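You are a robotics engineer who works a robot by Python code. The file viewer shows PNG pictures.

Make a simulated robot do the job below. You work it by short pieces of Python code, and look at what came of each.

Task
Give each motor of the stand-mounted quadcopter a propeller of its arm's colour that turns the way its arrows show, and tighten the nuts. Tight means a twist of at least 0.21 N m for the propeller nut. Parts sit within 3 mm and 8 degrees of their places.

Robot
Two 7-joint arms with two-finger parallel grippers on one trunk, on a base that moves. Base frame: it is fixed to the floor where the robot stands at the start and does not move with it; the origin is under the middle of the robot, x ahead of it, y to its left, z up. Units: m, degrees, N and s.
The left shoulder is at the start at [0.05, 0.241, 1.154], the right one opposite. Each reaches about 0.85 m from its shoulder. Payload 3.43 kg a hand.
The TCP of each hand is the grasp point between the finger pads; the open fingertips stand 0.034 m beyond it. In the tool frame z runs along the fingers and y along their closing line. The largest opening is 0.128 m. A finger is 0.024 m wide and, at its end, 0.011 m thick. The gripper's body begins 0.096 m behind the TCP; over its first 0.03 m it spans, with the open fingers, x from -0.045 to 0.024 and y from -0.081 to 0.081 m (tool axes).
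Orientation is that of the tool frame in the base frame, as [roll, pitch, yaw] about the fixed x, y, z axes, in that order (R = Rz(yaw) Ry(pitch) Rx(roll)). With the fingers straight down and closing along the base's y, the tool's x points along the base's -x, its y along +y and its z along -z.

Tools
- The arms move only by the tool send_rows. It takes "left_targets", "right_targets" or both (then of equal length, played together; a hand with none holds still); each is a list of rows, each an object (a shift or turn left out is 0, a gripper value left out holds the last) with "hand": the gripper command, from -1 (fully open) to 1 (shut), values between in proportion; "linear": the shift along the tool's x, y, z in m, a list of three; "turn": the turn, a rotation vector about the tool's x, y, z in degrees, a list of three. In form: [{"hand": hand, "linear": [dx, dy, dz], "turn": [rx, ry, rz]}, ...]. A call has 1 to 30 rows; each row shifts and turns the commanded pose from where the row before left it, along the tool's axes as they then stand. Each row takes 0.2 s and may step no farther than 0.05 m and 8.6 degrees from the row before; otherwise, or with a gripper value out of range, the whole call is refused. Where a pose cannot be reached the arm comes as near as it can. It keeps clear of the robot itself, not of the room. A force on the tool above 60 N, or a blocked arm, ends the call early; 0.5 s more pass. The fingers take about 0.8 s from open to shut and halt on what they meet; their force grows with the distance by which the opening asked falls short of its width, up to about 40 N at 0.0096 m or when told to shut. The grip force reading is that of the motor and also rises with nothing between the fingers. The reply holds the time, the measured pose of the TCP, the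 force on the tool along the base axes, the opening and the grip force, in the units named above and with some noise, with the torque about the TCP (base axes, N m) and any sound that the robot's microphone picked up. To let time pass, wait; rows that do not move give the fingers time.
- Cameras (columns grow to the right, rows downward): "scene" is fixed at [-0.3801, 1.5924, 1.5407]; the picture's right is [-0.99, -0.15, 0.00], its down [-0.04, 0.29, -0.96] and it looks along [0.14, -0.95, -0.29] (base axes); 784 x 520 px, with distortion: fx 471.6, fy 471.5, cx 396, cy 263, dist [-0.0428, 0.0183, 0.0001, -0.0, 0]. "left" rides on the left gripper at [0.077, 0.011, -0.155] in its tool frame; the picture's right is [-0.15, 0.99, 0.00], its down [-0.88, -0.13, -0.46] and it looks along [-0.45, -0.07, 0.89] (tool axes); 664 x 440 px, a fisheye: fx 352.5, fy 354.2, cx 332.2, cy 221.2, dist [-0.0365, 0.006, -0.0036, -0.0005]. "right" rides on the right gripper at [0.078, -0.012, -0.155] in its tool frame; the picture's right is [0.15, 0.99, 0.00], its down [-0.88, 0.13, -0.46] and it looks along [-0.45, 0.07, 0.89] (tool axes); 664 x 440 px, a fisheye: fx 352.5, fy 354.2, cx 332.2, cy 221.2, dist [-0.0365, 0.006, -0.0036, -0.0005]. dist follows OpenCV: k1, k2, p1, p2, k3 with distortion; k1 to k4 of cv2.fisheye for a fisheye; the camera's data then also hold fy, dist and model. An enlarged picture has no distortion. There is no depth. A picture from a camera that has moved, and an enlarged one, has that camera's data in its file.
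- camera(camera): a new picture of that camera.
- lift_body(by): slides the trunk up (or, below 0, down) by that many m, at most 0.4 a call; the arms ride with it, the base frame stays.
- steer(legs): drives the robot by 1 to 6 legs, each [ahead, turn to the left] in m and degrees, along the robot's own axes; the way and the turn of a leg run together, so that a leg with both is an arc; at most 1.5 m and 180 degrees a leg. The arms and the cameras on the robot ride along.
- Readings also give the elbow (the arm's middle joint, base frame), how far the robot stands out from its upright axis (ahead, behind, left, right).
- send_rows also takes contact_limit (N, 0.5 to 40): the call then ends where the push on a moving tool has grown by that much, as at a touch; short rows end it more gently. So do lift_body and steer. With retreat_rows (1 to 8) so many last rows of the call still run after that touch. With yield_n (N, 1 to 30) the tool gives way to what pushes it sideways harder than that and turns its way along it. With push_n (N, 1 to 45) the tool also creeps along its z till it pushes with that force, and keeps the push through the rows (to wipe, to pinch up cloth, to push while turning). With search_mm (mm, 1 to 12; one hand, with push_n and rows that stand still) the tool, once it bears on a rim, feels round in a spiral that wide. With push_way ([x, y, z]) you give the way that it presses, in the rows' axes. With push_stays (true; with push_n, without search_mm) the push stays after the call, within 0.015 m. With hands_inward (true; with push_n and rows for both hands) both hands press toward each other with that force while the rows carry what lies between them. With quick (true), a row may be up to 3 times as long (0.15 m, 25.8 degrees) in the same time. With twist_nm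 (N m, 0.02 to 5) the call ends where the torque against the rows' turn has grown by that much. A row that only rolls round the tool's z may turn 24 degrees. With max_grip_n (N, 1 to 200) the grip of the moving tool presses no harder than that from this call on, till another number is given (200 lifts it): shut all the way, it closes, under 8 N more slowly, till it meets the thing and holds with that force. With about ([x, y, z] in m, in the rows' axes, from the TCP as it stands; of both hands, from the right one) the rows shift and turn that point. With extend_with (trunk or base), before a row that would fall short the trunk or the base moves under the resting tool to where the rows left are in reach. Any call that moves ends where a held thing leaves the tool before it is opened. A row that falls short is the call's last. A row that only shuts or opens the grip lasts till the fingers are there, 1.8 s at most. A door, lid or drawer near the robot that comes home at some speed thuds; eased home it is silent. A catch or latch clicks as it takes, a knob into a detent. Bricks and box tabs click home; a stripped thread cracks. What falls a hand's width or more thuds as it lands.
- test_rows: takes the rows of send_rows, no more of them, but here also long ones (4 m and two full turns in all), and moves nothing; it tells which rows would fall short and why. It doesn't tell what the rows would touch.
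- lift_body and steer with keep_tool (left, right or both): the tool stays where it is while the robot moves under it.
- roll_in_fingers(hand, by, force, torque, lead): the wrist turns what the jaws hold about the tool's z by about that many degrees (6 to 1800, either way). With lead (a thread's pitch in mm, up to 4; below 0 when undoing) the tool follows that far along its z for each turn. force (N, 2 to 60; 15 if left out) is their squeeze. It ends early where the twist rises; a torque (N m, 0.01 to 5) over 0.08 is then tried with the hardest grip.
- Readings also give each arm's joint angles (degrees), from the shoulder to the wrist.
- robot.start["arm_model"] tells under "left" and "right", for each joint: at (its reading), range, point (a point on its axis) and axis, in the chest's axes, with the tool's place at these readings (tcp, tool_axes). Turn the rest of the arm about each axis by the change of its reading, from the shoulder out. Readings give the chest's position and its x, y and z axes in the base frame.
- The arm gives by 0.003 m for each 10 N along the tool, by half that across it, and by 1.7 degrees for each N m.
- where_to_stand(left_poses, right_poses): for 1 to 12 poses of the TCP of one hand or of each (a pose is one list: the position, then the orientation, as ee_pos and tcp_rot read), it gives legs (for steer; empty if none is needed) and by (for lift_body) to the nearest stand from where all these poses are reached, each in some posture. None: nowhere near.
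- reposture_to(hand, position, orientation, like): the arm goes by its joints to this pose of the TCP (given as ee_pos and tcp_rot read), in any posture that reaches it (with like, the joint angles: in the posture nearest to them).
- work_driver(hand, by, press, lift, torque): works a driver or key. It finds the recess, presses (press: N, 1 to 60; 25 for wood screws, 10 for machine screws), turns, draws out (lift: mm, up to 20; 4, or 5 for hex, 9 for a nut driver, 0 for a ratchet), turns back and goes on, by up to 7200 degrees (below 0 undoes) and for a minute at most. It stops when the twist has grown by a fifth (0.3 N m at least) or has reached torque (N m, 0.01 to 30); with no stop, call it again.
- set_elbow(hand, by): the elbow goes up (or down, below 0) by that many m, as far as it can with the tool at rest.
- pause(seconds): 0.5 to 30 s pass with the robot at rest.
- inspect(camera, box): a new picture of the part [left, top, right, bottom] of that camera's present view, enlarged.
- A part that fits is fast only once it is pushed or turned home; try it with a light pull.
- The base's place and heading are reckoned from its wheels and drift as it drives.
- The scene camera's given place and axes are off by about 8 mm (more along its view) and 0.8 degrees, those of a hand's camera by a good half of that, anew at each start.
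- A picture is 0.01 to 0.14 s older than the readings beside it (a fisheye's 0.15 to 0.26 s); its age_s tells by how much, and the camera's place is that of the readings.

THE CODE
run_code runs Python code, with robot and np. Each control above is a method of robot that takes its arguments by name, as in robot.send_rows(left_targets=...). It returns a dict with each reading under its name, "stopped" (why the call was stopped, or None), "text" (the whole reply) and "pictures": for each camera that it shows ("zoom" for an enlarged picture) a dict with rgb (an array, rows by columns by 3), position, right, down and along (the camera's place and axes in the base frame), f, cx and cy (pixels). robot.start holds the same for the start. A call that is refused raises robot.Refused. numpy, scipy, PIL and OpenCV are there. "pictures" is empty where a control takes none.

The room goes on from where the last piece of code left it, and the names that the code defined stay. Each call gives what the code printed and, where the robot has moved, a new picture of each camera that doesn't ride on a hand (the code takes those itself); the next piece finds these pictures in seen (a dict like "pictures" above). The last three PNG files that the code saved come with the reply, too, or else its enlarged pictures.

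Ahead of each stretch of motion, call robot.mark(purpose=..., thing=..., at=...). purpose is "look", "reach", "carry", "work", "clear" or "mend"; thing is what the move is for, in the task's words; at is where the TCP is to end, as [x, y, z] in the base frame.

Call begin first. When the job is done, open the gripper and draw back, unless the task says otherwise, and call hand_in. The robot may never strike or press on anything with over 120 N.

Request:
begin()

```text
The code runs in /workdir/runs/start0.
clock: 0.0
left_ee_pos: [0.409, 0.1632, 1.1599]
left_tcp_rot: [-179.8, 0.0, -179.9]
left_wrist_force: [-0.3, -0.1, -0.1]
left_wrist_torque: [0.02, -0.02, 0.01]
left_opening: 0.128
left_grip_force: 0.1
left_joint angles: [115.0, 35.9, -77.8, 95.5, -65.4, 113.5, -112.9]
left_elbow: [0.2855, 0.4044, 1.2695]
right_ee_pos: [0.3289, -0.1774, 1.1168]
right_tcp_rot: [179.9, 0.0, 179.9]
right_wrist_force: [-0.2, 0.8, -0.7]
right_wrist_torque: [-0.02, -0.04, -0.01]
right_opening: 0.128
right_grip_force: 0.0
right_joint angles: [103.3, 43.3, -63.8, 118.1, -62.6, 115.2, -96.6]
right_elbow: [0.2808, -0.4413, 1.2184]
trunk travel left (down, up): [-0.325, 0.076]
robot x, y, heading: [-0.0005, 0.0032, -0.1]
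stands out: [0.454, 0.28, 0.474, 0.509]
chest position: [0.0004, -0.0001, 1.1543]
chest axes: [[1.0, 0.0, 0.0], [0.0, 1.0, 0.0], [0.0, 0.0, 1.0]]
at 0 s; pictures: scene
```

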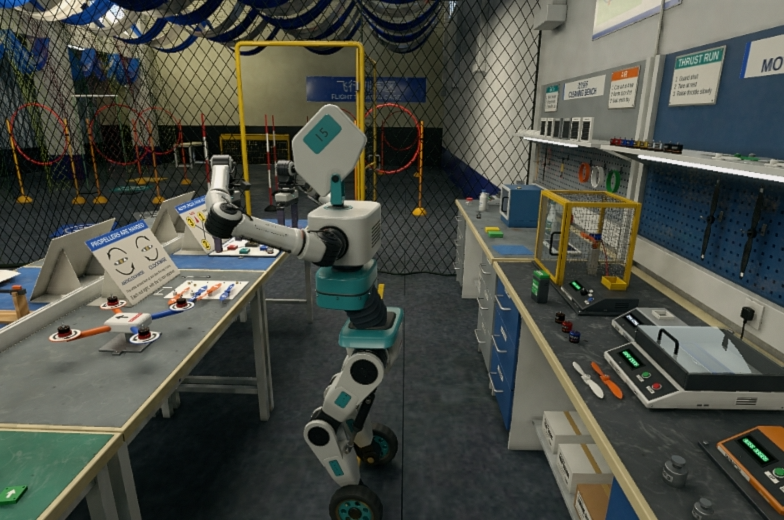

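```python
from PIL import Image
import json
print({k:v for k,v in robot.start.items() if k not in ('pictures','text')})
def save(p,name):
    Image.fromarray(np.asarray(p['rgb']).astype(np.uint8)).save(name)
r=robot.camera(camera='left'); L0=r['pictures']['left']; save(L0,'L0.png')
r=robot.camera(camera='right'); R0=r['pictures']['right']; save(R0,'R0.png')
print({k:v for k,v in L0.items() if k!='rgb'})
r=robot.inspect(camera='scene',box=[30,200,290,380]); Z0=r['pictures']['zoom']; save(Z0,'Z0.png')
print({k:v for k,v in Z0.items() if k!='rgb'},Z0['rgb'].shape)
```

```text
{'stopped': None, 'clock': 0.0, 'left_ee_pos': [0.409, 0.1632, 1.1599], 'left_tcp_rot': [-179.8, 0.0, -179.9], 'left_wrist_force': [-0.3, -0.1, -0.1], 'left_wrist_torque': [0.02, -0.02, 0.01], 'left_opening': 0.128, 'left_grip_force': 0.1, 'left_joint angles': [115.0, 35.9, -77.8, 95.5, -65.4, 113.5, -112.9], 'left_elbow': [0.2855, 0.4044, 1.2695], 'right_ee_pos': [0.3289, -0.1774, 1.1168], 'right_tcp_rot': [179.9, 0.0, 179.9], 'right_wrist_force': [-0.2, 0.8, -0.7], 'right_wrist_torque': [-0.02, -0.04, -0.01], 'right_opening': 0.128, 'right_grip_force': 0.0, 'right_joint angles': [103.3, 43.3, -63.8, 118.1, -62.6, 115.2, -96.6], 'right_elbow': [0.2808, -0.4413, 1.2184], 'trunk travel left (down, up)': [-0.325, 0.076], 'robot x, y, heading': [-0.0005, 0.0032, -0.1], 'stands out': [0.454, 0.28, 0.474, 0.509], 'chest position': [0.0004, -0.0001, 1.1543], 'chest axes': [[1.0, 0.0, 0.0], [0.0, 1.0, 0.0], [0.0, 0.0, 1.0]], 'arm_model': {'left': {'at': [114.96, 35.89, -77.78, 95.49, -65.38, 113.46, -112.88], 'range': [[-66.0, 170.0], [-23.0, 147.0], [-147.0, 147.0], [2.0, 144.0], [-164.0, 164.0], [-115.0, 115.0], [-172.0, 172.0]], 'point': [[0.05, 0.1768, 0.0], [0.05, 0.2412, 0.0], [0.1183, 0.2957, 0.0318],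 [0.2863, 0.407, 0.1146], [0.3361, 0.3361, 0.1606], [0.4091, 0.1639, 0.242], [0.4091, 0.1639, 0.187]], 'axis': [[0.0, -1.0, 0.0], [-0.4219, 0.0, 0.9066], [-0.7345, -0.5862, -0.3418], [0.5249, -0.1715, -0.8337], [-0.3578, 0.8443, -0.3989], [0.9208, 0.3902, -0.0002], [-0.0001, 0.0009, 1.0]], 'slides': [False, False, False, False, False, False, False], 'tcp': [0.4091, 0.1637, 0.006], 'tool_axes': [[-1.0, -0.0015, -0.0001], [-0.0015, 1.0, -0.0009], [0.0001, -0.0009, -1.0]]}, 'right': {'at': [103.29, 43.27, -63.76, 118.1, -62.56, 115.16, -96.61], 'range': [[-66.0, 170.0], [-23.0, 147.0], [-147.0, 147.0], [2.0, 144.0], [-164.0, 164.0], [-115.0, 115.0], [-172.0, 172.0]], 'point': [[0.05, -0.1767, 0.0], [0.05, -0.2411, 0.0], [0.1159, -0.3049, 0.0156], [0.2796, -0.4406, 0.0633], [0.3068, -0.3602, 0.1125], [0.3281, -0.1768, 0.1993], [0.3281, -0.1768, 0.1443]], 'axis': [[0.0, -1.0, 0.0], [0.23, 0.0, -0.9732], [0.7086, -0.6854, 0.1674], [-0.5012, -0.3219, 0.8033], [0.1043, 0.899, 0.4253], [-0.9933, 0.1152, 0.0001], [-0.0001, 0.0002, -1.0]], 'slides': [False, False, False, False, False, False, False], 'tcp': [0.3281, -0.1768, -0.0367], 'tool_axes': [[-1.0, 0.0002, 0.0001], [0.0002, 1.0, 0.0002], [-0.0001, 0.0002, -1.0]]}}}
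{'position': array([0.3327, 0.1758, 1.3144]), 'right': array([ 1.436e-01,  9.896e-01, -4.000e-04]), 'down': array([ 0.8807, -0.1276,  0.4563]), 'along': array([ 0.4515, -0.0659, -0.8898]), 'f': 352.5, 'cx': 332.2, 'cy': 221.2, 'fy': 354.2, 'dist': array([-0.0365,  0.006 , -0.0036, -0.0005]), 'model': 'fisheye', 'age_s': 0.16}
{'position': array([-0.3801,  1.5924,  1.5407]), 'right': array([-0.9892, -0.1464,  0.    ]), 'down': array([-0.0423,  0.286 , -0.9573]), 'along': array([ 0.1401, -0.947 , -0.2891]), 'f': 1335.9, 'cx': 1071.8, 'cy': 182.0, 'age_s': 0.025} (521, 784, 3)
at 0 s; pictures: L0.png, R0.png, Z0.png
```

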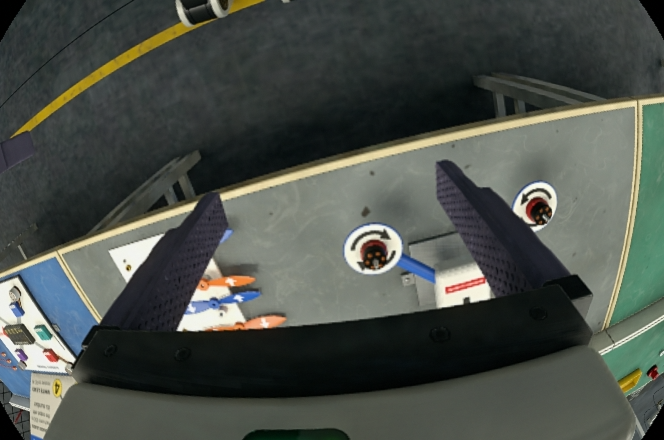

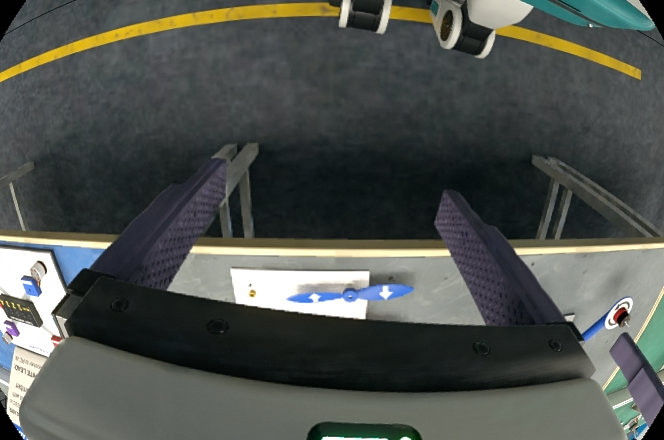

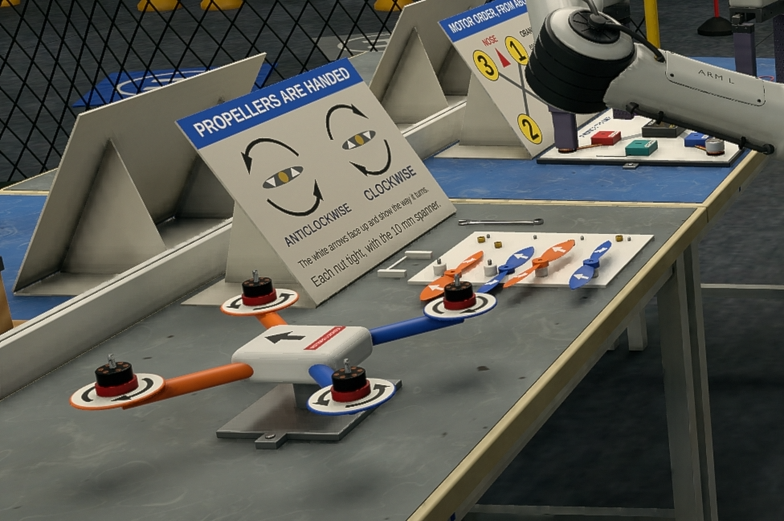

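```python
r=robot.inspect(camera='scene',box=[150,262,260,322]); Z1=r['pictures']['zoom']; save(Z1,'Z1.png')
r=robot.inspect(camera='scene',box=[42,280,200,370]); Z2=r['pictures']['zoom']; save(Z2,'Z2.png')
r=robot.inspect(camera='scene',box=[80,210,200,310]); Z3=r['pictures']['zoom']; save(Z3,'Z3.png')
for z in (Z1,Z2,Z3): print({k:v for k,v in z.items() if k!='rgb'},z['rgb'].shape)
```

```text
{'position': array([-0.3801,  1.5924,  1.5407]), 'right': array([-0.9892, -0.1464,  0.    ]), 'down': array([-0.0423,  0.286 , -0.9573]), 'along': array([ 0.1401, -0.947 , -0.2891]), 'f': 3293.4, 'cx': 1736.8, 'cy': 55.2, 'age_s': 0.025} (521, 784, 3)
{'position': array([-0.3801,  1.5924,  1.5407]), 'right': array([-0.9892, -0.1464,  0.    ]), 'down': array([-0.0423,  0.286 , -0.9573]), 'along': array([ 0.1401, -0.947 , -0.2891]), 'f': 2257.9, 'cx': 1729.0, 'cy': -42.0, 'age_s': 0.025} (521, 784, 3)
{'position': array([-0.3801,  1.5924,  1.5407]), 'right': array([-0.9892, -0.1464,  0.    ]), 'down': array([-0.0423,  0.286 , -0.9573]), 'along': array([ 0.1401, -0.947 , -0.2891]), 'f': 2415.3, 'cx': 1719.8, 'cy': 276.0, 'age_s': 0.025} (521, 784, 3)
at 0 s; pictures: Z1.png, Z2.png, Z3.png
```

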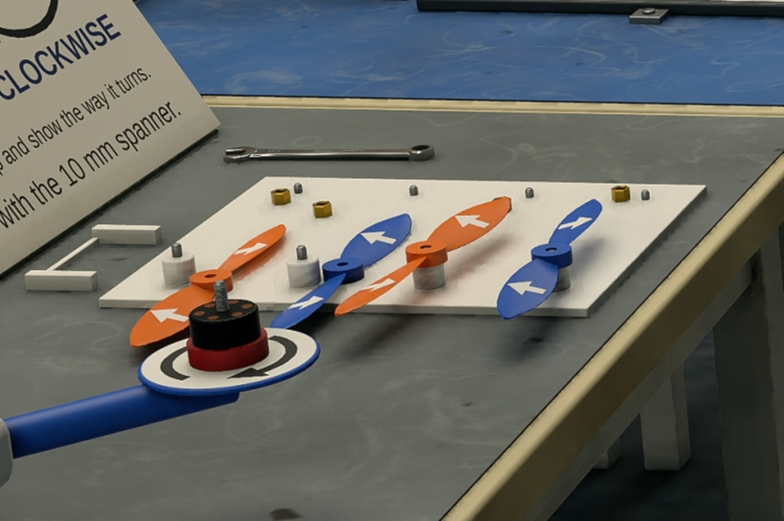

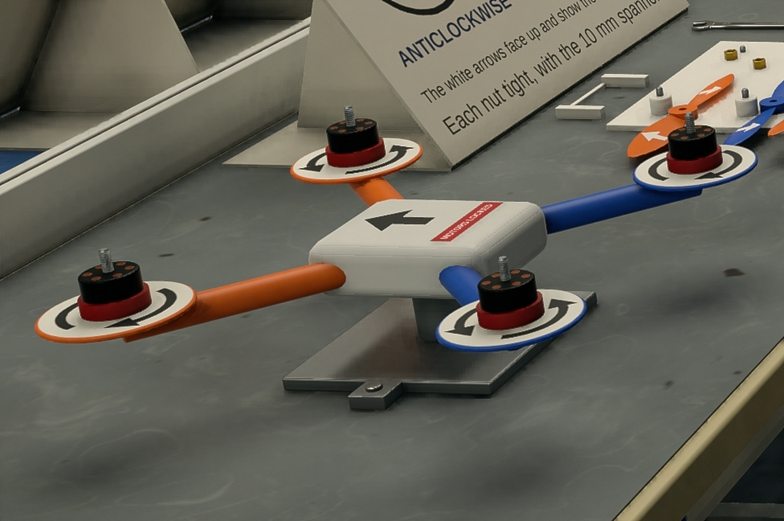

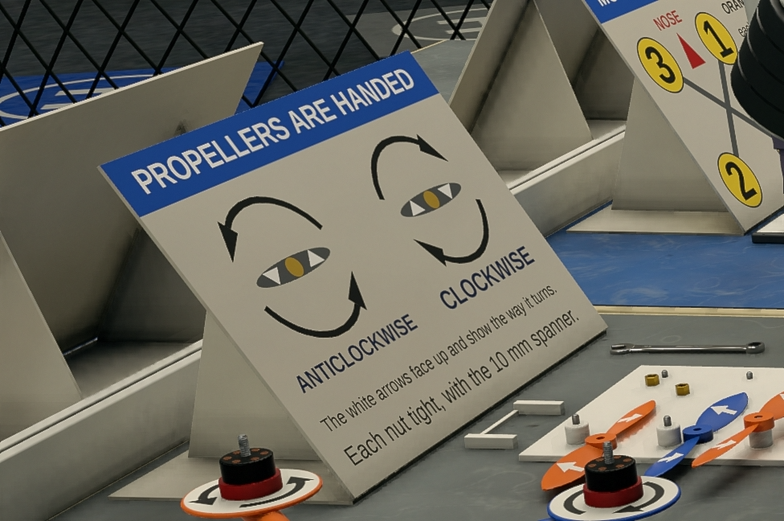

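```python
r=robot.inspect(camera='left',box=[100,200,310,340]); ZL1=r['pictures']['zoom']; save(ZL1,'ZL1.png')
r=robot.inspect(camera='left',box=[330,160,580,326]); ZL2=r['pictures']['zoom']; save(ZL2,'ZL2.png')
r=robot.inspect(camera='right',box=[220,220,430,340]); ZR1=r['pictures']['zoom']; save(ZR1,'ZR1.png')
for z in (ZL1,ZL2,ZR1): print({k:v for k,v in z.items() if k!='rgb'},z['rgb'].shape)
```

```text
{'position': array([0.3327, 0.1758, 1.3144]), 'right': array([ 1.436e-01,  9.896e-01, -4.000e-04]), 'down': array([ 0.8807, -0.1276,  0.4563]), 'along': array([ 0.4515, -0.0659, -0.8898]), 'f': 858.1, 'cx': 717.9, 'cy': 180.0, 'age_s': 0.16} (664, 664, 3)
{'position': array([0.3327, 0.1758, 1.3144]), 'right': array([ 1.436e-01,  9.896e-01, -4.000e-04]), 'down': array([ 0.8807, -0.1276,  0.4563]), 'along': array([ 0.4515, -0.0659, -0.8898]), 'f': 725.0, 'cx': 4.4, 'cy': 271.7, 'age_s': 0.16} (664, 664, 3)
{'position': array([ 0.252 , -0.1889,  1.2714]), 'right': array([-1.467e-01,  9.891e-01,  5.000e-04]), 'down': array([0.8809, 0.1305, 0.455 ]), 'along': array([ 0.45  ,  0.0672, -0.8905]), 'f': 1029.3, 'cx': 356.2, 'cy': 146.1, 'age_s': 0.168} (664, 664, 3)
at 0 s; pictures: ZL1.png, ZL2.png, ZR1.png
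```

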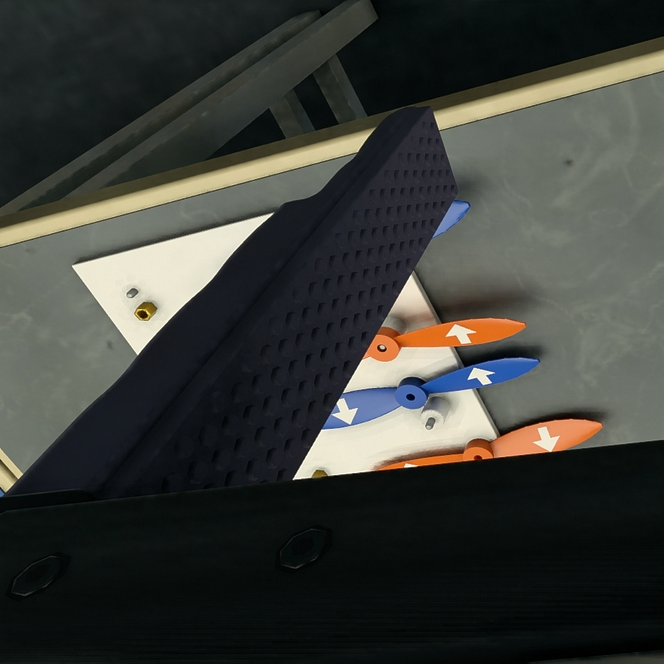

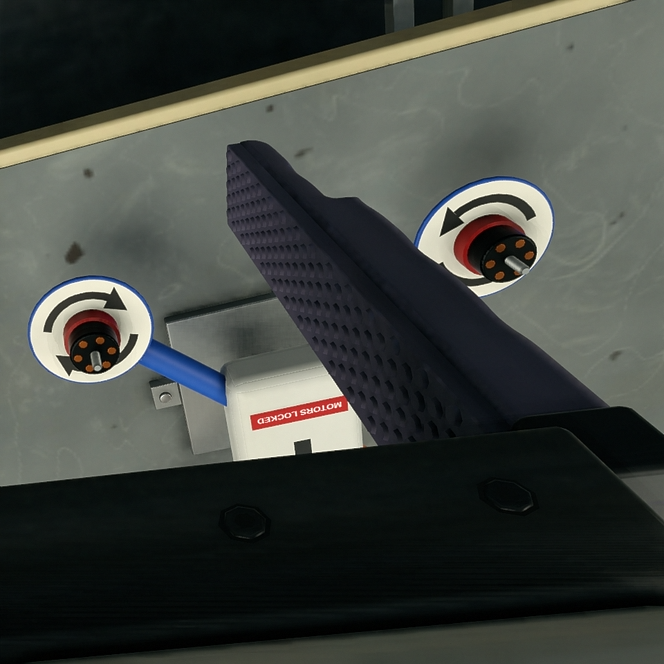

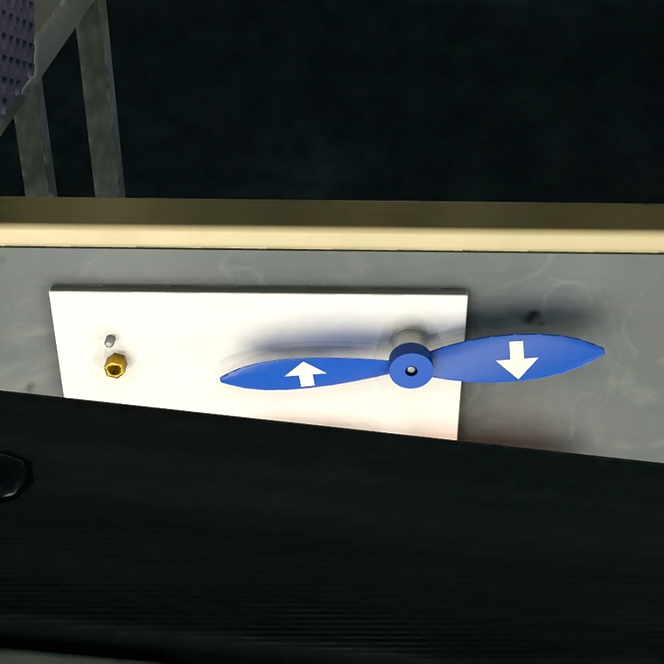

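```python
import cv2
from scipy.spatial.transform import Rotation as Rot
np.set_printoptions(precision=4,suppress=True,linewidth=150)
def axes(p): return np.array([p['right'],p['down'],p['along']],float)
def ray(p,u,v):
    f=p['f']; fy=p.get('fy',f)
    if p.get('dist') is not None:
        K=np.array([[f,0,p['cx']],[0,fy,p['cy']],[0,0,1]],float)
        pt=np.array([[[u,v]]],float)
        if p.get('model')=='fisheye': x,y=cv2.fisheye.undistortPoints(pt,K,np.array(p['dist'],float).reshape(4,1))[0,0]
        else: x,y=cv2.undistortPoints(pt,K,np.array(p['dist'],float))[0,0]
    else: x,y=(u-p['cx'])/f,(v-p['cy'])/fy
    d=np.array([x,y,1.])@axes(p); return np.array(p['position'],float),d/np.linalg.norm(d)
def proj(p,X):
    c=axes(p)@(np.array(X,float)-p['position']); f=p['f']; fy=p.get('fy',f)
    if p.get('dist') is not None:
        K=np.array([[f,0,p['cx']],[0,fy,p['cy']],[0,0,1]],float)
        if p.get('model')=='fisheye': return cv2.fisheye.projectPoints(c.reshape(1,1,3),np.zeros(3),np.zeros(3),K,np.array(p['dist'],float))[0][0,0]
        return cv2.projectPoints(c.reshape(1,1,3),np.zeros(3),np.zeros(3),K,np.array(p['dist'],float))[0][0,0]
    return np.array([f*c[0]/c[2]+p['cx'],fy*c[1]/c[2]+p['cy']])
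def tri(*obs):
    A=np.zeros((3,3));b=np.zeros(3);rs=[]
    for p,u,v in obs:
        o,d=ray(p,u,v);M=np.eye(3)-np.outer(d,d);A+=M;b+=M@o;rs.append((o,M))
    X=np.linalg.solve(A,b); return X,np.array([np.linalg.norm(M@(X-o)) for o,M in rs])
def onz(p,u,v,z):
    o,d=ray(p,u,v); return o+d*(z-o[2])/d[2]
print('board corner near right',tri((ZL1,72,264),(ZR1,50,291),(Z1,706,185)))
print('board corner LR only',tri((ZL1,72,264),(ZR1,50,291)))
print('nut1',tri((ZL1,143,314),(ZR1,115,369),(Z1,620,188)), tri((ZL1,143,314),(ZR1,115,369)))
print('prop A tip',tri((ZL1,470,204),(ZR1,606,352)),tri((ZL1,470,204),(ZR1,606,352),(Z1,503,319)))
print('prop A hub',tri((ZR1,411,371),(Z1,551,250)))
print('prop B hub',tri((ZL1,382,348),(Z1,426,246)))
print('prop C hub',tri((ZL1,410,397),(Z1,343,264)))
print('M1 tip',tri((ZL2,97,368),(Z2,690,114)))
print('M2 tip',tri((ZL2,525,270),(Z2,503,258)))
```

```text
board corner near right (array([ 0.5723, -0.2935,  0.8432]), array([0.0076, 0.0035, 0.005 ]))
board corner LR only (array([ 0.5822, -0.3005,  0.827 ]), array([0.0015, 0.0015]))
nut1 (array([ 0.6118, -0.2577,  0.8511]), array([0.0074, 0.0039, 0.005 ])) (array([ 0.6225, -0.2636,  0.8352]), array([0.001, 0.001]))
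prop A tip (array([ 0.5636, -0.0128,  0.8492]), array([0.0003, 0.0003])) (array([ 0.5577, -0.0135,  0.8607]), array([0.0051, 0.004 , 0.0039]))
prop A hub (array([ 0.578 , -0.1127,  0.8678]), array([0.0017, 0.0017]))
prop B hub (array([ 0.642 , -0.085 ,  0.8781]), array([0.0002, 0.0002]))
prop C hub (array([ 0.6975, -0.089 ,  0.862 ]), array([0.0008, 0.0008]))
M1 tip (array([0.5823, 0.1945, 0.9629]), array([0.0007, 0.0007]))
M2 tip (array([0.5554, 0.4347, 0.9587]), array([0.0019, 0.0019]))
at 0 s; pictures: none, as the robot has not moved
```

```python
def Rof(rpy): return Rot.from_euler('xyz',rpy,degrees=True).as_matrix()
st=robot.start
pL=np.array(st['left_ee_pos']);RL=Rof(st['left_tcp_rot'])
for sy,z in ((1,ZL2),(-1,ZL1)):
    for sx in (1,-1):
        X=pL+RL@np.array([0.012*sx,0.064*sy,0.034]); print(sy,sx,proj(z,X),proj(L0,X))
r=robot.inspect(camera='left',box=[410,145,490,225]); ZF1=r['pictures']['zoom']; save(ZF1,'a.png')
print(r['text'])
r=robot.inspect(camera='left',box=[170,180,250,260]); ZF2=r['pictures']['zoom']; save(ZF2,'b.png')
print(r['text'])
for sy,z in ((1,ZF1),(-1,ZF2)):
    for sx in (1,-1):
        X=pL+RL@np.array([0.012*sx,0.064*sy,0.034]); print(sy,sx,proj(z,X))
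print(RL.T@(L0['position']-pL), axes(L0)@RL)
r=robot.inspect(camera='scene',box=[165,268,255,308]); Z4=r['pictures']['zoom']; save(Z4,'c.png')
```

```text
1 1 [229.2465 136.3708] [436.6374 158.0387]
1 -1 [229.701  218.5109] [437.8682 196.1335]
-1 1 [434.4464  97.4907] [220.4946 188.5274]
-1 -1 [462.9811 187.0279] [230.7167 224.0113]
7.00 times; it has an f, cx and cy of its own
7.03 times; it has an f, cx and cy of its own
1 1 [210.7566 149.5712]
1 -1 [212.3042 429.2781]
-1 1 [431.0801 102.5279]
-1 -1 [513.4486 360.9869]
[ 0.0763  0.0122 -0.1545] [[-0.1453  0.9893 -0.0031]
 [-0.8805 -0.1307 -0.4558]
 [-0.4514 -0.0636  0.89  ]]
at 0 s; pictures: a.png, b.png, c.png
```

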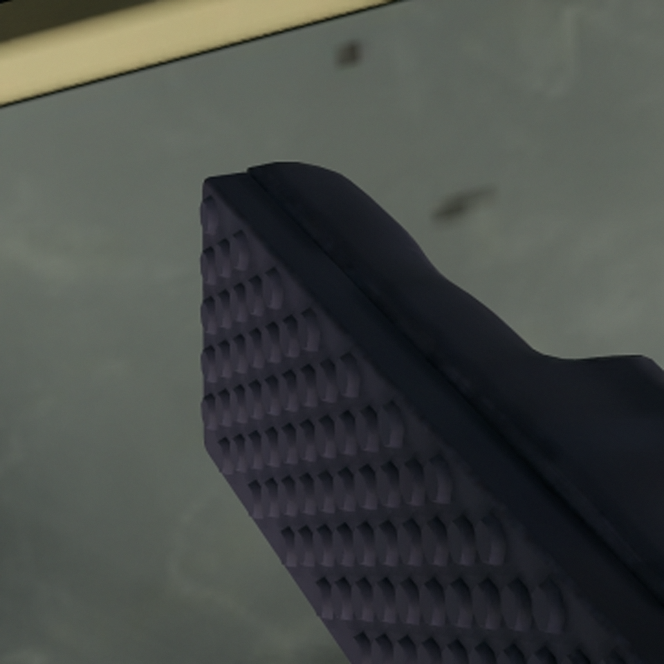

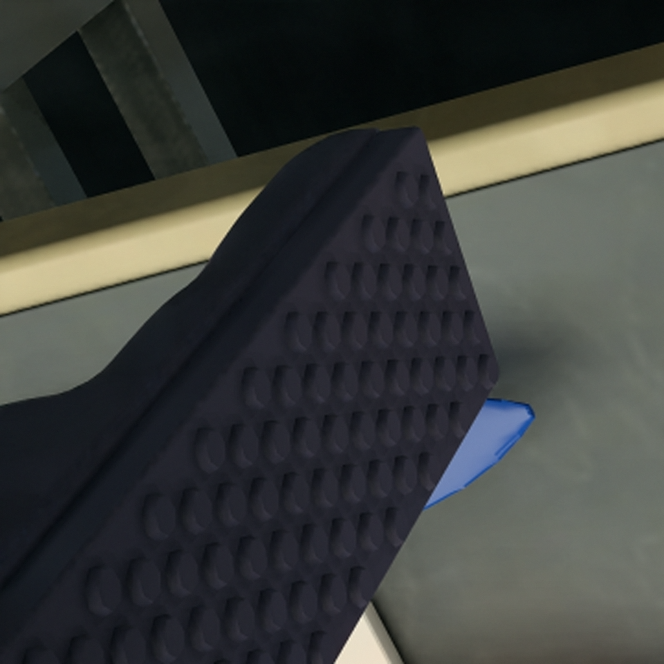

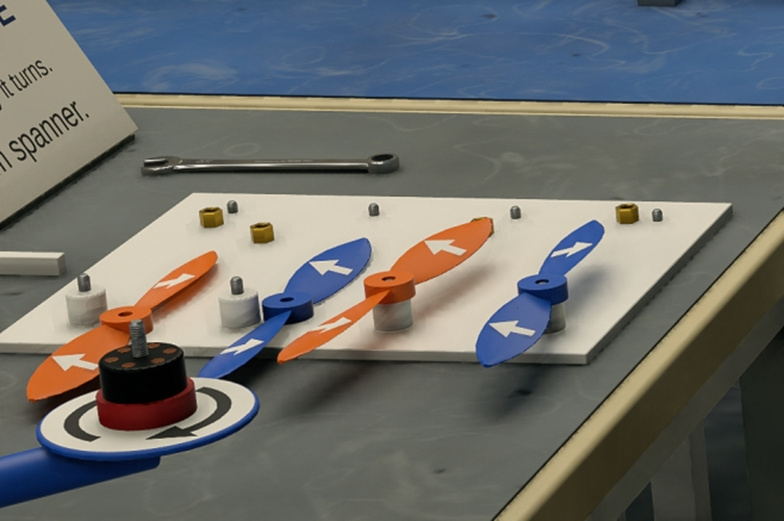

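```python
from scipy.optimize import least_squares
CAL={'scene':np.zeros(6),'left':np.zeros(6),'right':np.zeros(6)}
def corr(p,cam,c=None):
    c=CAL[cam] if c is None else c
    A=axes(p); q=dict(p); 
    A2=Rot.from_rotvec(c[:3]).as_matrix()@A
    q['position']=np.array(p['position'])+c[3:]@A; q['right'],q['down'],q['along']=A2
    return q
def pxs(p,X):
    c=axes(p)@(np.array(X)-p['position']); return np.array([p['f']*c[0]/c[2]+p['cx'],p['f']*c[1]/c[2]+p['cy']])
obs=[('corner','left',ZL1,72,264),('corner','right',ZR1,50,291),('corner','scene',Z1,706,185),
('nut1','left',ZL1,143,314),('nut1','right',ZR1,115,369),('nut1','scene',Z4,627,206),
('stud1','left',ZL1,131,294),('stud1','right',ZR1,109,342),('stud1','scene',Z4,657,210),
('Atip','left',ZL1,470,204),('Atip','right',ZR1,606,352),('Atip','scene',Z4,487,367),
('Atip2','right',ZR1,220,380),('Atip2','scene',Z4,598,220),
('A','right',ZR1,411,371),('A','scene',Z4,542,282),
('B','left',ZL1,382,348),('B','scene',Z4,388,278),
('Btip','left',ZL1,526,325),('Btip','scene',Z4,280,361),
('C','left',ZL1,410,397),('C','scene',Z4,287,300),
('Ctip','left',ZL1,541,362),('Ctip','scene',Z4,199,377),
('Dtip','left',ZL1,602,424),('Dtip','scene',Z4,29,399),
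('pegC','left',ZL1,430,425),('pegC','scene',Z4,237,279),
('corner2','right',ZR1,467,295),('corner2','scene',Z4,586,355),
('M1','left',ZL2,97,368),('M1','scene',Z2,690,114),
('M2','left',ZL2,525,270),('M2','scene',Z2,503,258),
('bolt','left',ZL2,166,397)]
obs=obs[:-1]
names=sorted(set(o[0] for o in obs))
X0=np.array([tri(*[(o[2],o[3],o[4]) for o in obs if o[0]==n])[0] for n in names])
fing=[(ZF1,(0.012,0.064),205,178),(ZF1,(-0.012,0.064),205,445),(ZF2,(0.012,-0.064),420,126),(ZF2,(-0.012,-0.064),498,376)]
def res(x):
    cs={'scene':x[:6],'left':x[6:12],'right':x[12:18]};P=x[18:].reshape(-1,3);r=[]
    for n,cam,p,u,v in obs: r+=list((pxs(corr(p,cam,cs[cam]),P[names.index(n)])-[u,v])/1.5)
    for p,(a,b),u,v in fing: r+=list((pxs(corr(p,'left',cs['left']),pL+RL@[a,b,0.034])-[u,v])/10)
    for cam,s in (('scene',1),('left',.55),('right',.55)):
        r+=list(cs[cam][:3]/np.radians(0.6*s))+list(cs[cam][3:]/(0.007*s))
    return np.array(r)
s=least_squares(res,np.r_[np.zeros(18),X0.ravel()])
CAL={'scene':s.x[:6],'left':s.x[6:12],'right':s.x[12:18]}
print(s.cost,{k:(np.degrees(v[:3]),v[3:]*1000) for k,v in CAL.items()})
P0=dict(zip(names,s.x[18:].reshape(-1,3)))
for n in names: print(n,P0[n])
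zs=lambda p,u,v,z: onz(corr(p,'scene'),u,v,z)
zm=(P0['M1'][2]+P0['M2'][2])/2
print('M3',zs(Z2,348,107,zm),'M4',zs(Z2,104,250,zm))
zn=P0['nut1'][2]
print('nut2',zs(Z4,483,219,zn),'nut3',zs(Z4,262,225,zn),'nut4',zs(Z4,210,210,zn))
print('D',zs(Z4,126,313,P0['C'][2]))
zt=P0['corner'][2]-0.006
print('spanner',zs(Z4,384,160,zt+.004),zs(Z4,152,164,zt+.004))
print('table edge',zs(Z0,770,152,zt),zs(Z0,420,521,zt))
print('card bottom',zs(Z0,317,307,zt),zs(Z0,455,212,zt))
```

```text
6.106292275196733 {'scene': (array([0.3154, 0.1274, 0.6916]), array([-3.6936, -0.1338, -0.5918])), 'left': (array([0.2588, 0.0033, 0.1532]), array([ 0.8616, -2.6223,  0.2113])), 'right': (array([-0.0665,  0.0334, -0.0443]), array([-0.6708, -0.75  ,  2.3851]))}
A [ 0.589  -0.1112  0.8487]
Atip [ 0.5653 -0.0134  0.8448]
Atip2 [ 0.6107 -0.2084  0.8456]
B [ 0.6634 -0.1013  0.8495]
Btip [ 0.6609 -0.0015  0.8455]
C [ 0.7209 -0.1055  0.8326]
Ctip [ 0.7035 -0.0032  0.8336]
Dtip [0.7701 0.0266 0.8297]
M1 [0.5932 0.1962 0.9443]
M2 [0.5602 0.4437 0.9448]
corner [ 0.5844 -0.3024  0.8234]
corner2 [ 0.5558 -0.0859  0.823 ]
nut1 [ 0.6242 -0.2652  0.8321]
pegC [ 0.7358 -0.0901  0.8482]
stud1 [ 0.6096 -0.2694  0.8289]
M3 [0.8404 0.2289 0.9446] M4 [0.8088 0.4753 0.9446]
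nut2 [ 0.6872 -0.2331  0.8321] nut3 [ 0.7932 -0.2041  0.8321] nut4 [ 0.8321 -0.2204  0.8321]
D [ 0.7866 -0.0753  0.8326]
spanner [ 0.804  -0.3396  0.8214] [ 0.9231 -0.3105  0.8214]
table edge [ 0.5866 -0.8166  0.8174] [0.4379 0.5292 0.8174]
card bottom [0.9136 0.0494 0.8174] [ 0.97   -0.3648  0.8174]
at 0 s; pictures: none, as the robot has not moved
```

```python
AM=robot.start['arm_model']['left']
q_at=np.array(AM['at']);JR=np.array(AM['range']);JP=np.array(AM['point']);JA=np.array(AM['axis']);JA/=np.linalg.norm(JA,axis=1)[:,None]
def fk(q):
    R=np.eye(3);t=np.zeros(3);pts=[];axs=[]
    for i in range(7):
        pts.append(R@JP[i]+t);axs.append(R@JA[i])
        Ri=Rot.from_rotvec(JA[i]*np.radians(q[i]-q_at[i])).as_matrix()
        t=t+R@(JP[i]-Ri@JP[i]);R=R@Ri
    return R@np.array(AM['tcp'])+t,R@np.array(AM['tool_axes']).T,np.array(pts),np.array(axs)
def Rdown(yaw): return Rof([180,0,yaw])
def ik(p,R,q0,it=80):
    q=np.array(q0,float);mid=JR.mean(1);half=(JR[:,1]-JR[:,0])/2
    for k in range(it):
        pp,RR,pts,axs=fk(q)
        e=np.r_[p-pp,0.3*Rot.from_matrix(R@RR.T).as_rotvec()]
        J=np.r_[np.cross(axs,pp-pts).T,0.3*axs.T]
        Ji=J.T@np.linalg.inv(J@J.T+1e-4*np.eye(6))
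        u=(q-mid)/half; g=-0.15*u**7 if k<it-10 else 0*u
        dq=Ji@e+(np.eye(7)-Ji@J)@g
        dq*=min(1,0.3/max(1e-9,np.abs(dq).max()))
        q=np.clip(q+np.degrees(dq),JR[:,0],JR[:,1])
    return q,np.linalg.norm(e)
T={'A':(0.589,-0.111,0.875),'C':(0.721,-0.106,0.86),'D':(0.787,-0.075,0.86),'n1':(0.624,-0.265,0.858),'n4':(0.832,-0.22,0.858),'n4u':(0.832,-0.22,0.95),
'M1':(0.593,0.196,0.96),'M1u':(0.593,0.196,1.03),'M2':(0.56,0.444,0.96),'M2u':(0.56,0.444,1.03),'M3':(0.84,0.229,0.96),'M4':(0.809,0.475,0.96),'M4u':(0.809,0.475,1.03)}
def evalstand(s,th,cz,yaw=180):
    t=np.radians(th);b=np.array([s*np.sin(t)/t,s*(1-np.cos(t))/t,cz]);Rb=Rot.from_euler('z',t).as_matrix()
    print('base',b,th,'shoulder',b+Rb@[0.05,0.241,0])
    for n,p in T.items():
        q,e=ik(Rb.T@(np.array(p)-b),Rb.T@Rdown(yaw),q_at)
        el=b+Rb@fk(q)[2][3]
        print(' ',n,np.round(q).astype(int),round(e,4),'elbow',np.round(el,2))
evalstand(0.23,-32,1.2)
evalstand(0.26,-26,1.2)
```

```text
base [ 0.2182 -0.0626  1.2   ] -32 shoulder [0.3883 0.1153 1.2   ]
  A [  82   45 -101  125 -104   80  -66] 0.0 elbow [0.69 0.17 1.17]
  C [ 80  48 -96 103 -99  78 -93] 0.0 elbow [0.69 0.19 1.16]
  D [  80   51  -95   92  -97   78 -106] 0.0 elbow [0.68 0.2  1.16]
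  n1 [  83   18 -100   90  -97   78  -75] 0.0 elbow [0.68 0.02 1.16]
  n4 [  81   20  -95   52  -92   79 -116] 0.0 elbow [0.68 0.04 1.15]
  n4u [  92   22  -97   56  -85   85 -114] 0.0 elbow [0.69 0.04 1.21]
  M1 [  71  125  -79  144  -88   78 -126] 0.0112 elbow [0.4  0.42 1.26]
  M1u [  70  127  -60  143  -72   88 -129] 0.0 elbow [0.39 0.42 1.27]
  M2 [  86  147  -91  113  -88   86 -172] 0.0556 elbow [0.28 0.4  1.22]
  M2u [  94  147  -77  112  -88  105 -172] 0.0604 elbow [0.28 0.4  1.19]
  M3 [  85   89  -85   88  -90   89 -149] 0.0 elbow [0.57 0.37 1.2 ]
  M4 [  84  101  -87   58  -88   88 -172] 0.1 elbow [0.52 0.4  1.2 ]
  M4u [  63  101  -59   56  -88   97 -172] 0.1034 elbow [0.52 0.39 1.23]
base [ 0.2512 -0.058   1.2   ] -26 shoulder [0.4018 0.1367 1.2   ]
  A [  84   33 -103  124 -103   80  -62] 0.0 elbow [0.71 0.16 1.17]
  C [ 82  39 -98 102 -99  78 -89] 0.0 elbow [0.71 0.19 1.16]
  D [  81   42  -96   92  -97   78 -103] 0.0 elbow [0.7  0.21 1.16]
  n1 [  83    8 -101   87  -96   78  -74] 0.0 elbow [0.69 0.02 1.16]
  n4 [  81   11  -95   50  -92   79 -114] 0.0 elbow [0.69 0.04 1.15]
  n4u [  92   13  -98   55  -84   85 -112] 0.0 elbow [0.7  0.05 1.21]
  M1 [  71  116  -77  144  -89   81 -120] 0.0428 elbow [0.43 0.44 1.24]
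  M1u [  68  118  -54  144  -71   90 -122] 0.0243 elbow [0.42 0.44 1.26]
  M2 [  85  147  -91  119  -88   85 -172] 0.0525 elbow [0.26 0.41 1.22]
  M2u [  94  145  -77  117  -86  104 -172] 0.0481 elbow [0.27 0.42 1.19]
  M3 [  88   84  -88   93  -90   90 -144] 0.0 elbow [0.58 0.39 1.2 ]
  M4 [  82   99  -84   68  -88   88 -172] 0.0698 elbow [0.51 0.43 1.21]
  M4u [  68   99  -60   66  -90   99 -172] 0.0723 elbow [0.52 0.42 1.22]
at 0 s; pictures: none, as the robot has not moved
```

```python
S0=robot.start['pictures']['scene']
def ony(p,u,v,y):
    o,d=ray(p,u,v); return o+d*(y-o[1])/d[1]
Sc=corr(S0,'scene')
print('knee',ony(Sc,303,435,0.16),'hip',ony(Sc,338,340,0.15),'chest',ony(Sc,307,220,0.1),'waist',ony(Sc,316,300,0.1),'wheel',ony(Sc,328,505,0.2))
print('table leg foot',onz(Sc,266,420,0.0),'other leg',ony(Sc,120,450,0.7))
def evalb(b,th,yaw=275,pr=True):
    t=np.radians(th);b=np.array(b);Rb=Rot.from_euler('z',t).as_matrix()
    print('base',b,th,'shoulder',b+Rb@[0.05,0.241,0])
    for n,p in T.items():
        q,e=ik(Rb.T@(np.array(p)-b),Rb.T@Rdown(yaw),q_at)
        el=b+Rb@fk(q)[2][3]
        print(' ',n,np.round(q).astype(int),round(e,4),'elbow',np.round(el,2))
evalb([0.26,-0.11,1.2],-14)
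evalb([0.24,-0.055,1.2],-22)
print(robot.where_to_stand(left_poses=[list(p)+[180,0,-85] for n,p in T.items() if n!='C'])['text'])
```

```text
knee [0.1873 0.16   0.3931] hip [0.0419 0.15   0.7987] chest [0.1524 0.1    1.2097] waist [0.1326 0.1    0.9224] wheel [0.0879 0.2    0.1133]
table leg foot [ 0.6161 -0.416   0.    ] other leg [0.4812 0.7    0.7097]
base [ 0.26 -0.11  1.2 ] -14 shoulder [0.3668 0.1117 1.2   ]
  A [  86   29 -104  123 -102   79   25] 0.0 elbow [0.67 0.17 1.17]
  C [  83   31 -100   98  -98   78   -2] 0.0 elbow [0.67 0.18 1.16]
  D [ 83  32 -98  87 -96  78 -16] 0.0 elbow [0.66 0.19 1.16]
  n1 [  83    1 -102   87  -96   78   16] 0.0 elbow [0.66 0.03 1.16]
  n4 [ 81   0 -96  44 -92  79 -27] 0.0 elbow [0.66 0.02 1.15]
  n4u [ 92   2 -99  49 -83  85 -25] 0.0 elbow [0.67 0.03 1.21]
  M1 [ 79 103 -82 141 -90  87 -33] 0.0 elbow [0.39 0.42 1.21]
  M1u [ 82 102 -66 139 -77  99 -32] 0.0 elbow [0.4  0.42 1.21]
  M2 [ 72 128 -85 110 -83  78 -89] 0.0 elbow [0.27 0.4  1.25]
  M2u [ 65 131 -70 108 -74  85 -91] 0.0 elbow [0.26 0.39 1.29]
  M3 [ 94  68 -96  82 -88  88 -57] 0.0 elbow [0.57 0.35 1.21]
  M4 [  91   77  -92   49  -89   89 -100] 0.0 elbow [0.52 0.38 1.2 ]
  M4u [ 106   76  -97   47  -93   98 -101] 0.0 elbow [0.53 0.38 1.22]
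base [ 0.24  -0.055  1.2  ] -22 shoulder [0.3766 0.1497 1.2   ]
  A [  86   29 -103  118 -101   78   28] 0.0 elbow [0.69 0.17 1.18]
  C [ 83  32 -99  95 -97  78   1] 0.0 elbow [0.68 0.18 1.16]
  D [ 82  34 -98  84 -95  78 -12] 0.0 elbow [0.68 0.2  1.16]
  n1 [  83    2 -101   80  -95   78   16] 0.0 elbow [0.66 0.03 1.16]
  n4 [ 81  -1 -95  33 -91  80 -29] 0.0 elbow [0.65 0.01 1.15]
  n4u [ 91   2 -98  40 -83  86 -26] 0.0 elbow [0.66 0.03 1.2 ]
  M1 [ 79 104 -81 144 -90  87 -22] 0.0087 elbow [0.44 0.45 1.21]
  M1u [ 82 103 -65 143 -75  99 -21] 0.0 elbow [0.44 0.45 1.22]
  M2 [ 73 138 -87 118 -83  76 -83] 0.0 elbow [0.27 0.43 1.26]
  M2u [ 73 140 -74 117 -76  88 -84] 0.0 elbow [0.26 0.43 1.27]
  M3 [ 93  74 -94  87 -89  88 -50] 0.0 elbow [0.58 0.38 1.2 ]
  M4 [ 87  90 -88  63 -90  89 -90] 0.0 elbow [0.51 0.43 1.2 ]
  M4u [100  88 -87  61 -96 102 -91] 0.0 elbow [0.52 0.43 1.21]
legs: [[0.0, -26.6], [0.3354, 0.0], [0.0, 11.6]]
by: 0.0
at 0 s; pictures: scene
```

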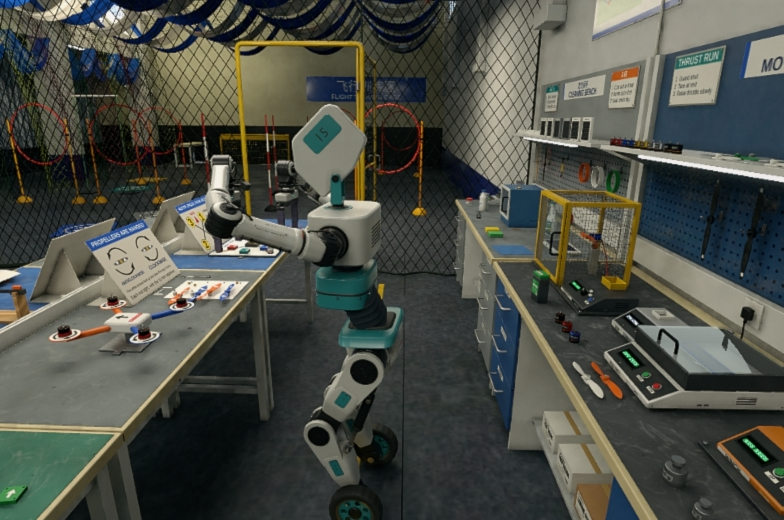

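```python
def drive(legs):
    x=y=h=0
    for s,a in legs:
        a=np.radians(a); c=s*np.sinc(a/2/np.pi); x+=c*np.cos(h+a/2); y+=c*np.sin(h+a/2); h+=a
    return np.array([x,y,np.degrees(h)])
s_=least_squares(lambda v: np.r_[drive([[v[0],v[1]],[v[0],-14-v[1]]])[:2]-[0.265,-0.12]],[0.15,-40]).x
legs=[[float(s_[0]),float(s_[1])],[float(s_[0]),float(-14-s_[1])]];print(legs,drive(legs))
robot.mark(purpose='reach',thing='propellers on the tray',at=[0.70,-0.06,1.21])
r=robot.lift_body(by=0.05); print(r['stopped'])
r=robot.steer(legs=legs); print(r['text']); last=r
r=robot.camera(camera='left'); L1=r['pictures']['left']; save(L1,'a.png')
r=robot.camera(camera='right'); R1=r['pictures']['right']; save(R1,'b.png')
```

```text
[[0.14806329584859984, -41.68143704391849], [0.14806329584859984, 27.681437043918493]] [  0.265  -0.12  -14.   ]
None
clock: 5.3
left_ee_pos: [0.7037, -0.072, 1.2094]
left_tcp_rot: [180.0, 0.1, 165.2]
left_wrist_force: [-0.6, -0.1, 0.2]
left_wrist_torque: [0.03, 0.01, 0.01]
left_opening: 0.128
left_grip_force: 0.1
left_joint angles: [114.9, 35.9, -77.7, 95.5, -65.4, 113.5, -112.9]
left_elbow: [0.6456, 0.1941, 1.3198]
right_ee_pos: [0.5384, -0.3808, 1.1663]
right_tcp_rot: [-179.9, 0.0, 165.1]
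right_wrist_force: [0.2, 0.5, -0.6]
right_wrist_torque: [0.01, -0.03, 0.0]
right_opening: 0.128
right_grip_force: 0.1
right_joint angles: [103.2, 43.3, -63.7, 118.2, -62.7, 115.2, -96.6]
right_elbow: [0.4225, -0.6235, 1.2653]
trunk travel left (down, up): [-0.375, 0.026]
robot x, y, heading: [0.2607, -0.1259, -14.8]
stands out: [0.454, 0.28, 0.474, 0.509]
chest position: [0.2651, -0.1255, 1.2034]
chest axes: [[0.9667, -0.2559, -0.0002], [0.2559, 0.9667, -0.0001], [0.0003, 0.0, 1.0]]
at 5 s; pictures: scene, a.png, b.png
```

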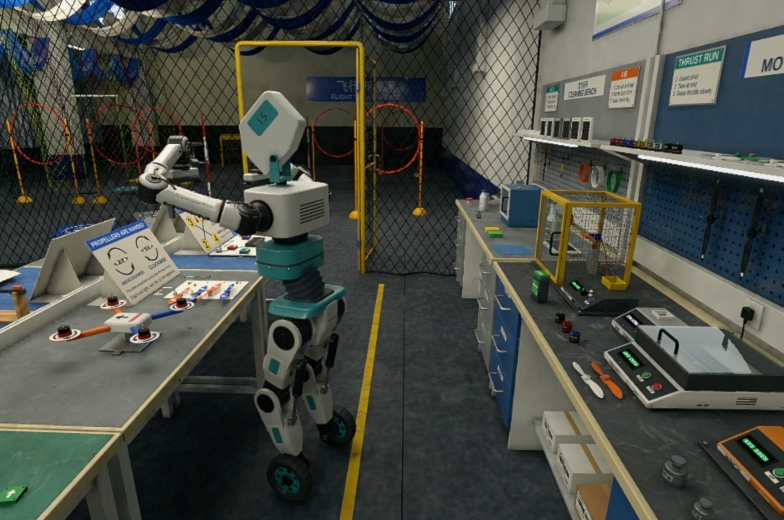

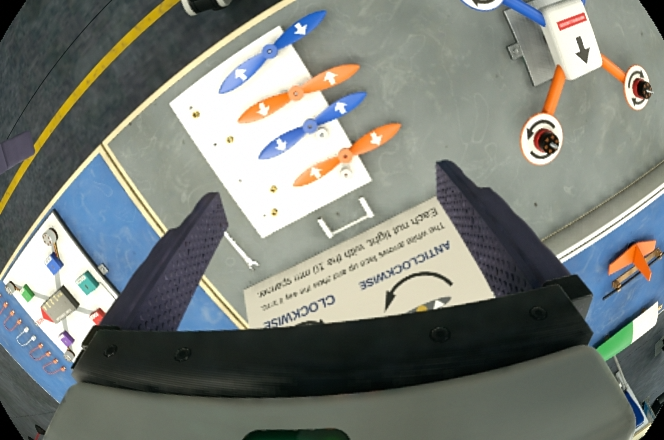

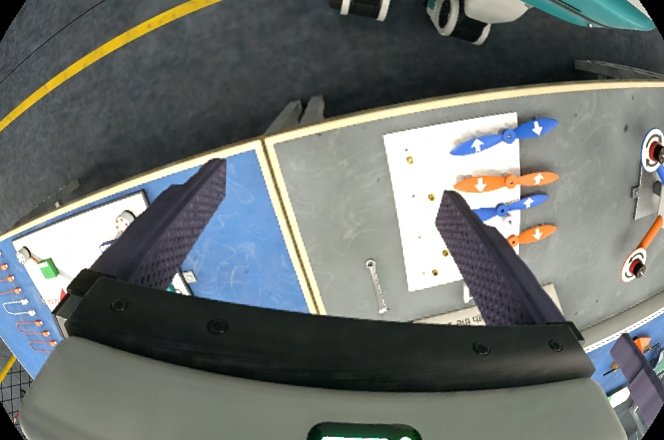

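```python
def zoom(cam,box,name=None):
    z=robot.inspect(camera=cam,box=[int(round(b)) for b in box])['pictures']['zoom']
    if name: save(z,name)
    return z
Za=zoom('left',[205,5,405,205],'a.png')
Zb=zoom('left',[160,90,310,240],'b.png')
Zc=zoom('right',[375,100,575,300],'c.png')
Zd=zoom('left',[505,45,664,175])
for z in (Za,Zb,Zc): print(z['position'],z['f'])
```

```text
[ 0.6305 -0.0405  1.3641] 932.4
[ 0.6305 -0.0405  1.3641] 1308.3
[ 0.4599 -0.3722  1.3216] 858.1
at 5 s; pictures: a.png, b.png, c.png
```

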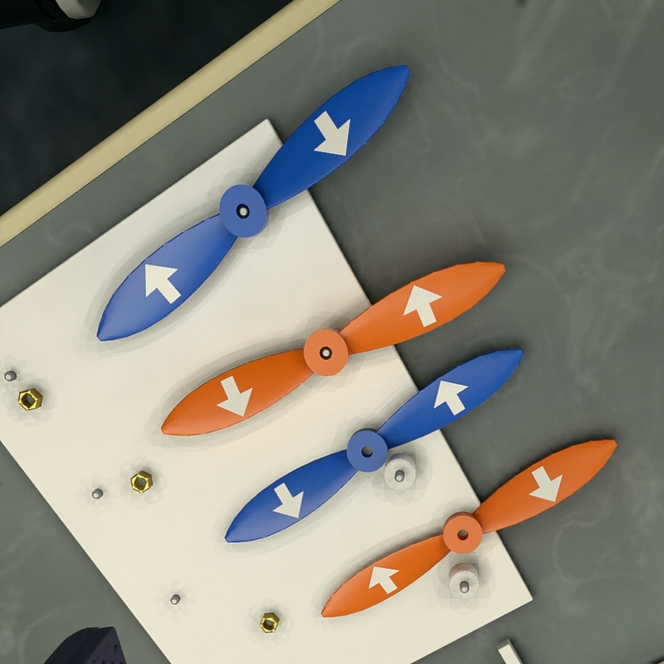

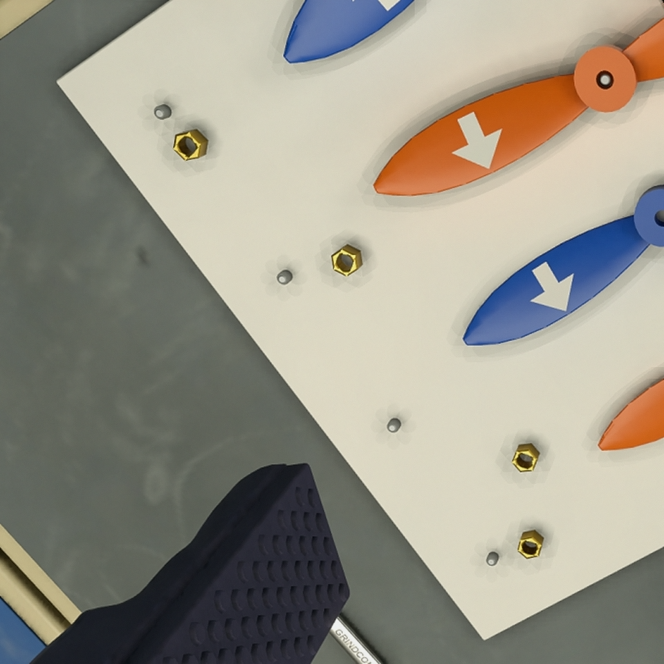

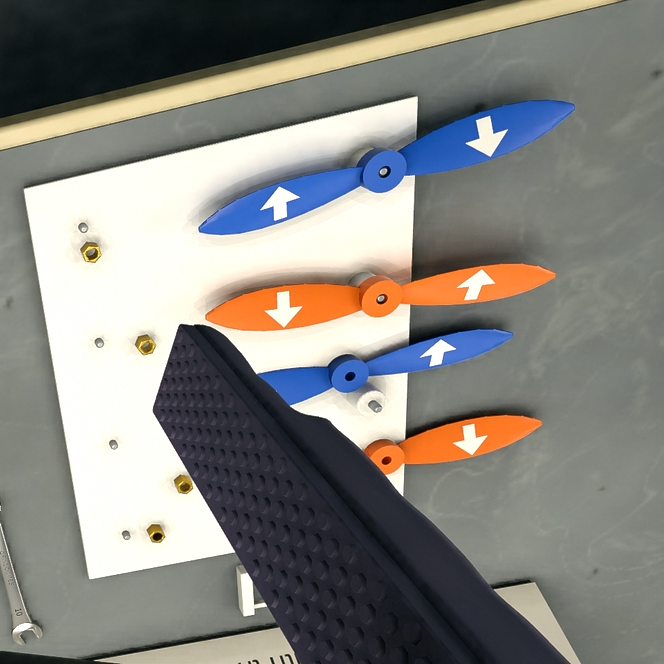

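```python
for i in range(3):
    r=robot.camera(camera='left'); p=r['pictures']['left']; print(p['position'].tolist(),p['right'].tolist(),p['age_s'],r.get('clock'),list(r.keys()))
ZA=zoom('left',[245,25,297,77]); ZB=zoom('left',[270,68,322,120])
ZC=zoom('left',[290,102,342,154],'a.png'); ZD=zoom('left',[320,135,372,187],'b.png')
Zd=zoom('left',[505,45,664,175],'c.png')
print(ZC['f'])
```

```text
[0.6305, -0.0405, 1.3641] [0.3931, 0.9194, -0.0025] 0.168 None ['stopped', 'text', 'taken', 'pictures']
[0.6305, -0.0405, 1.3641] [0.3931, 0.9194, -0.0025] 0.168 None ['stopped', 'text', 'taken', 'pictures']
[0.6305, -0.0405, 1.3641] [0.3931, 0.9194, -0.0025] 0.168 None ['stopped', 'text', 'taken', 'pictures']
2477.0
at 5 s; pictures: a.png, b.png, c.png
```

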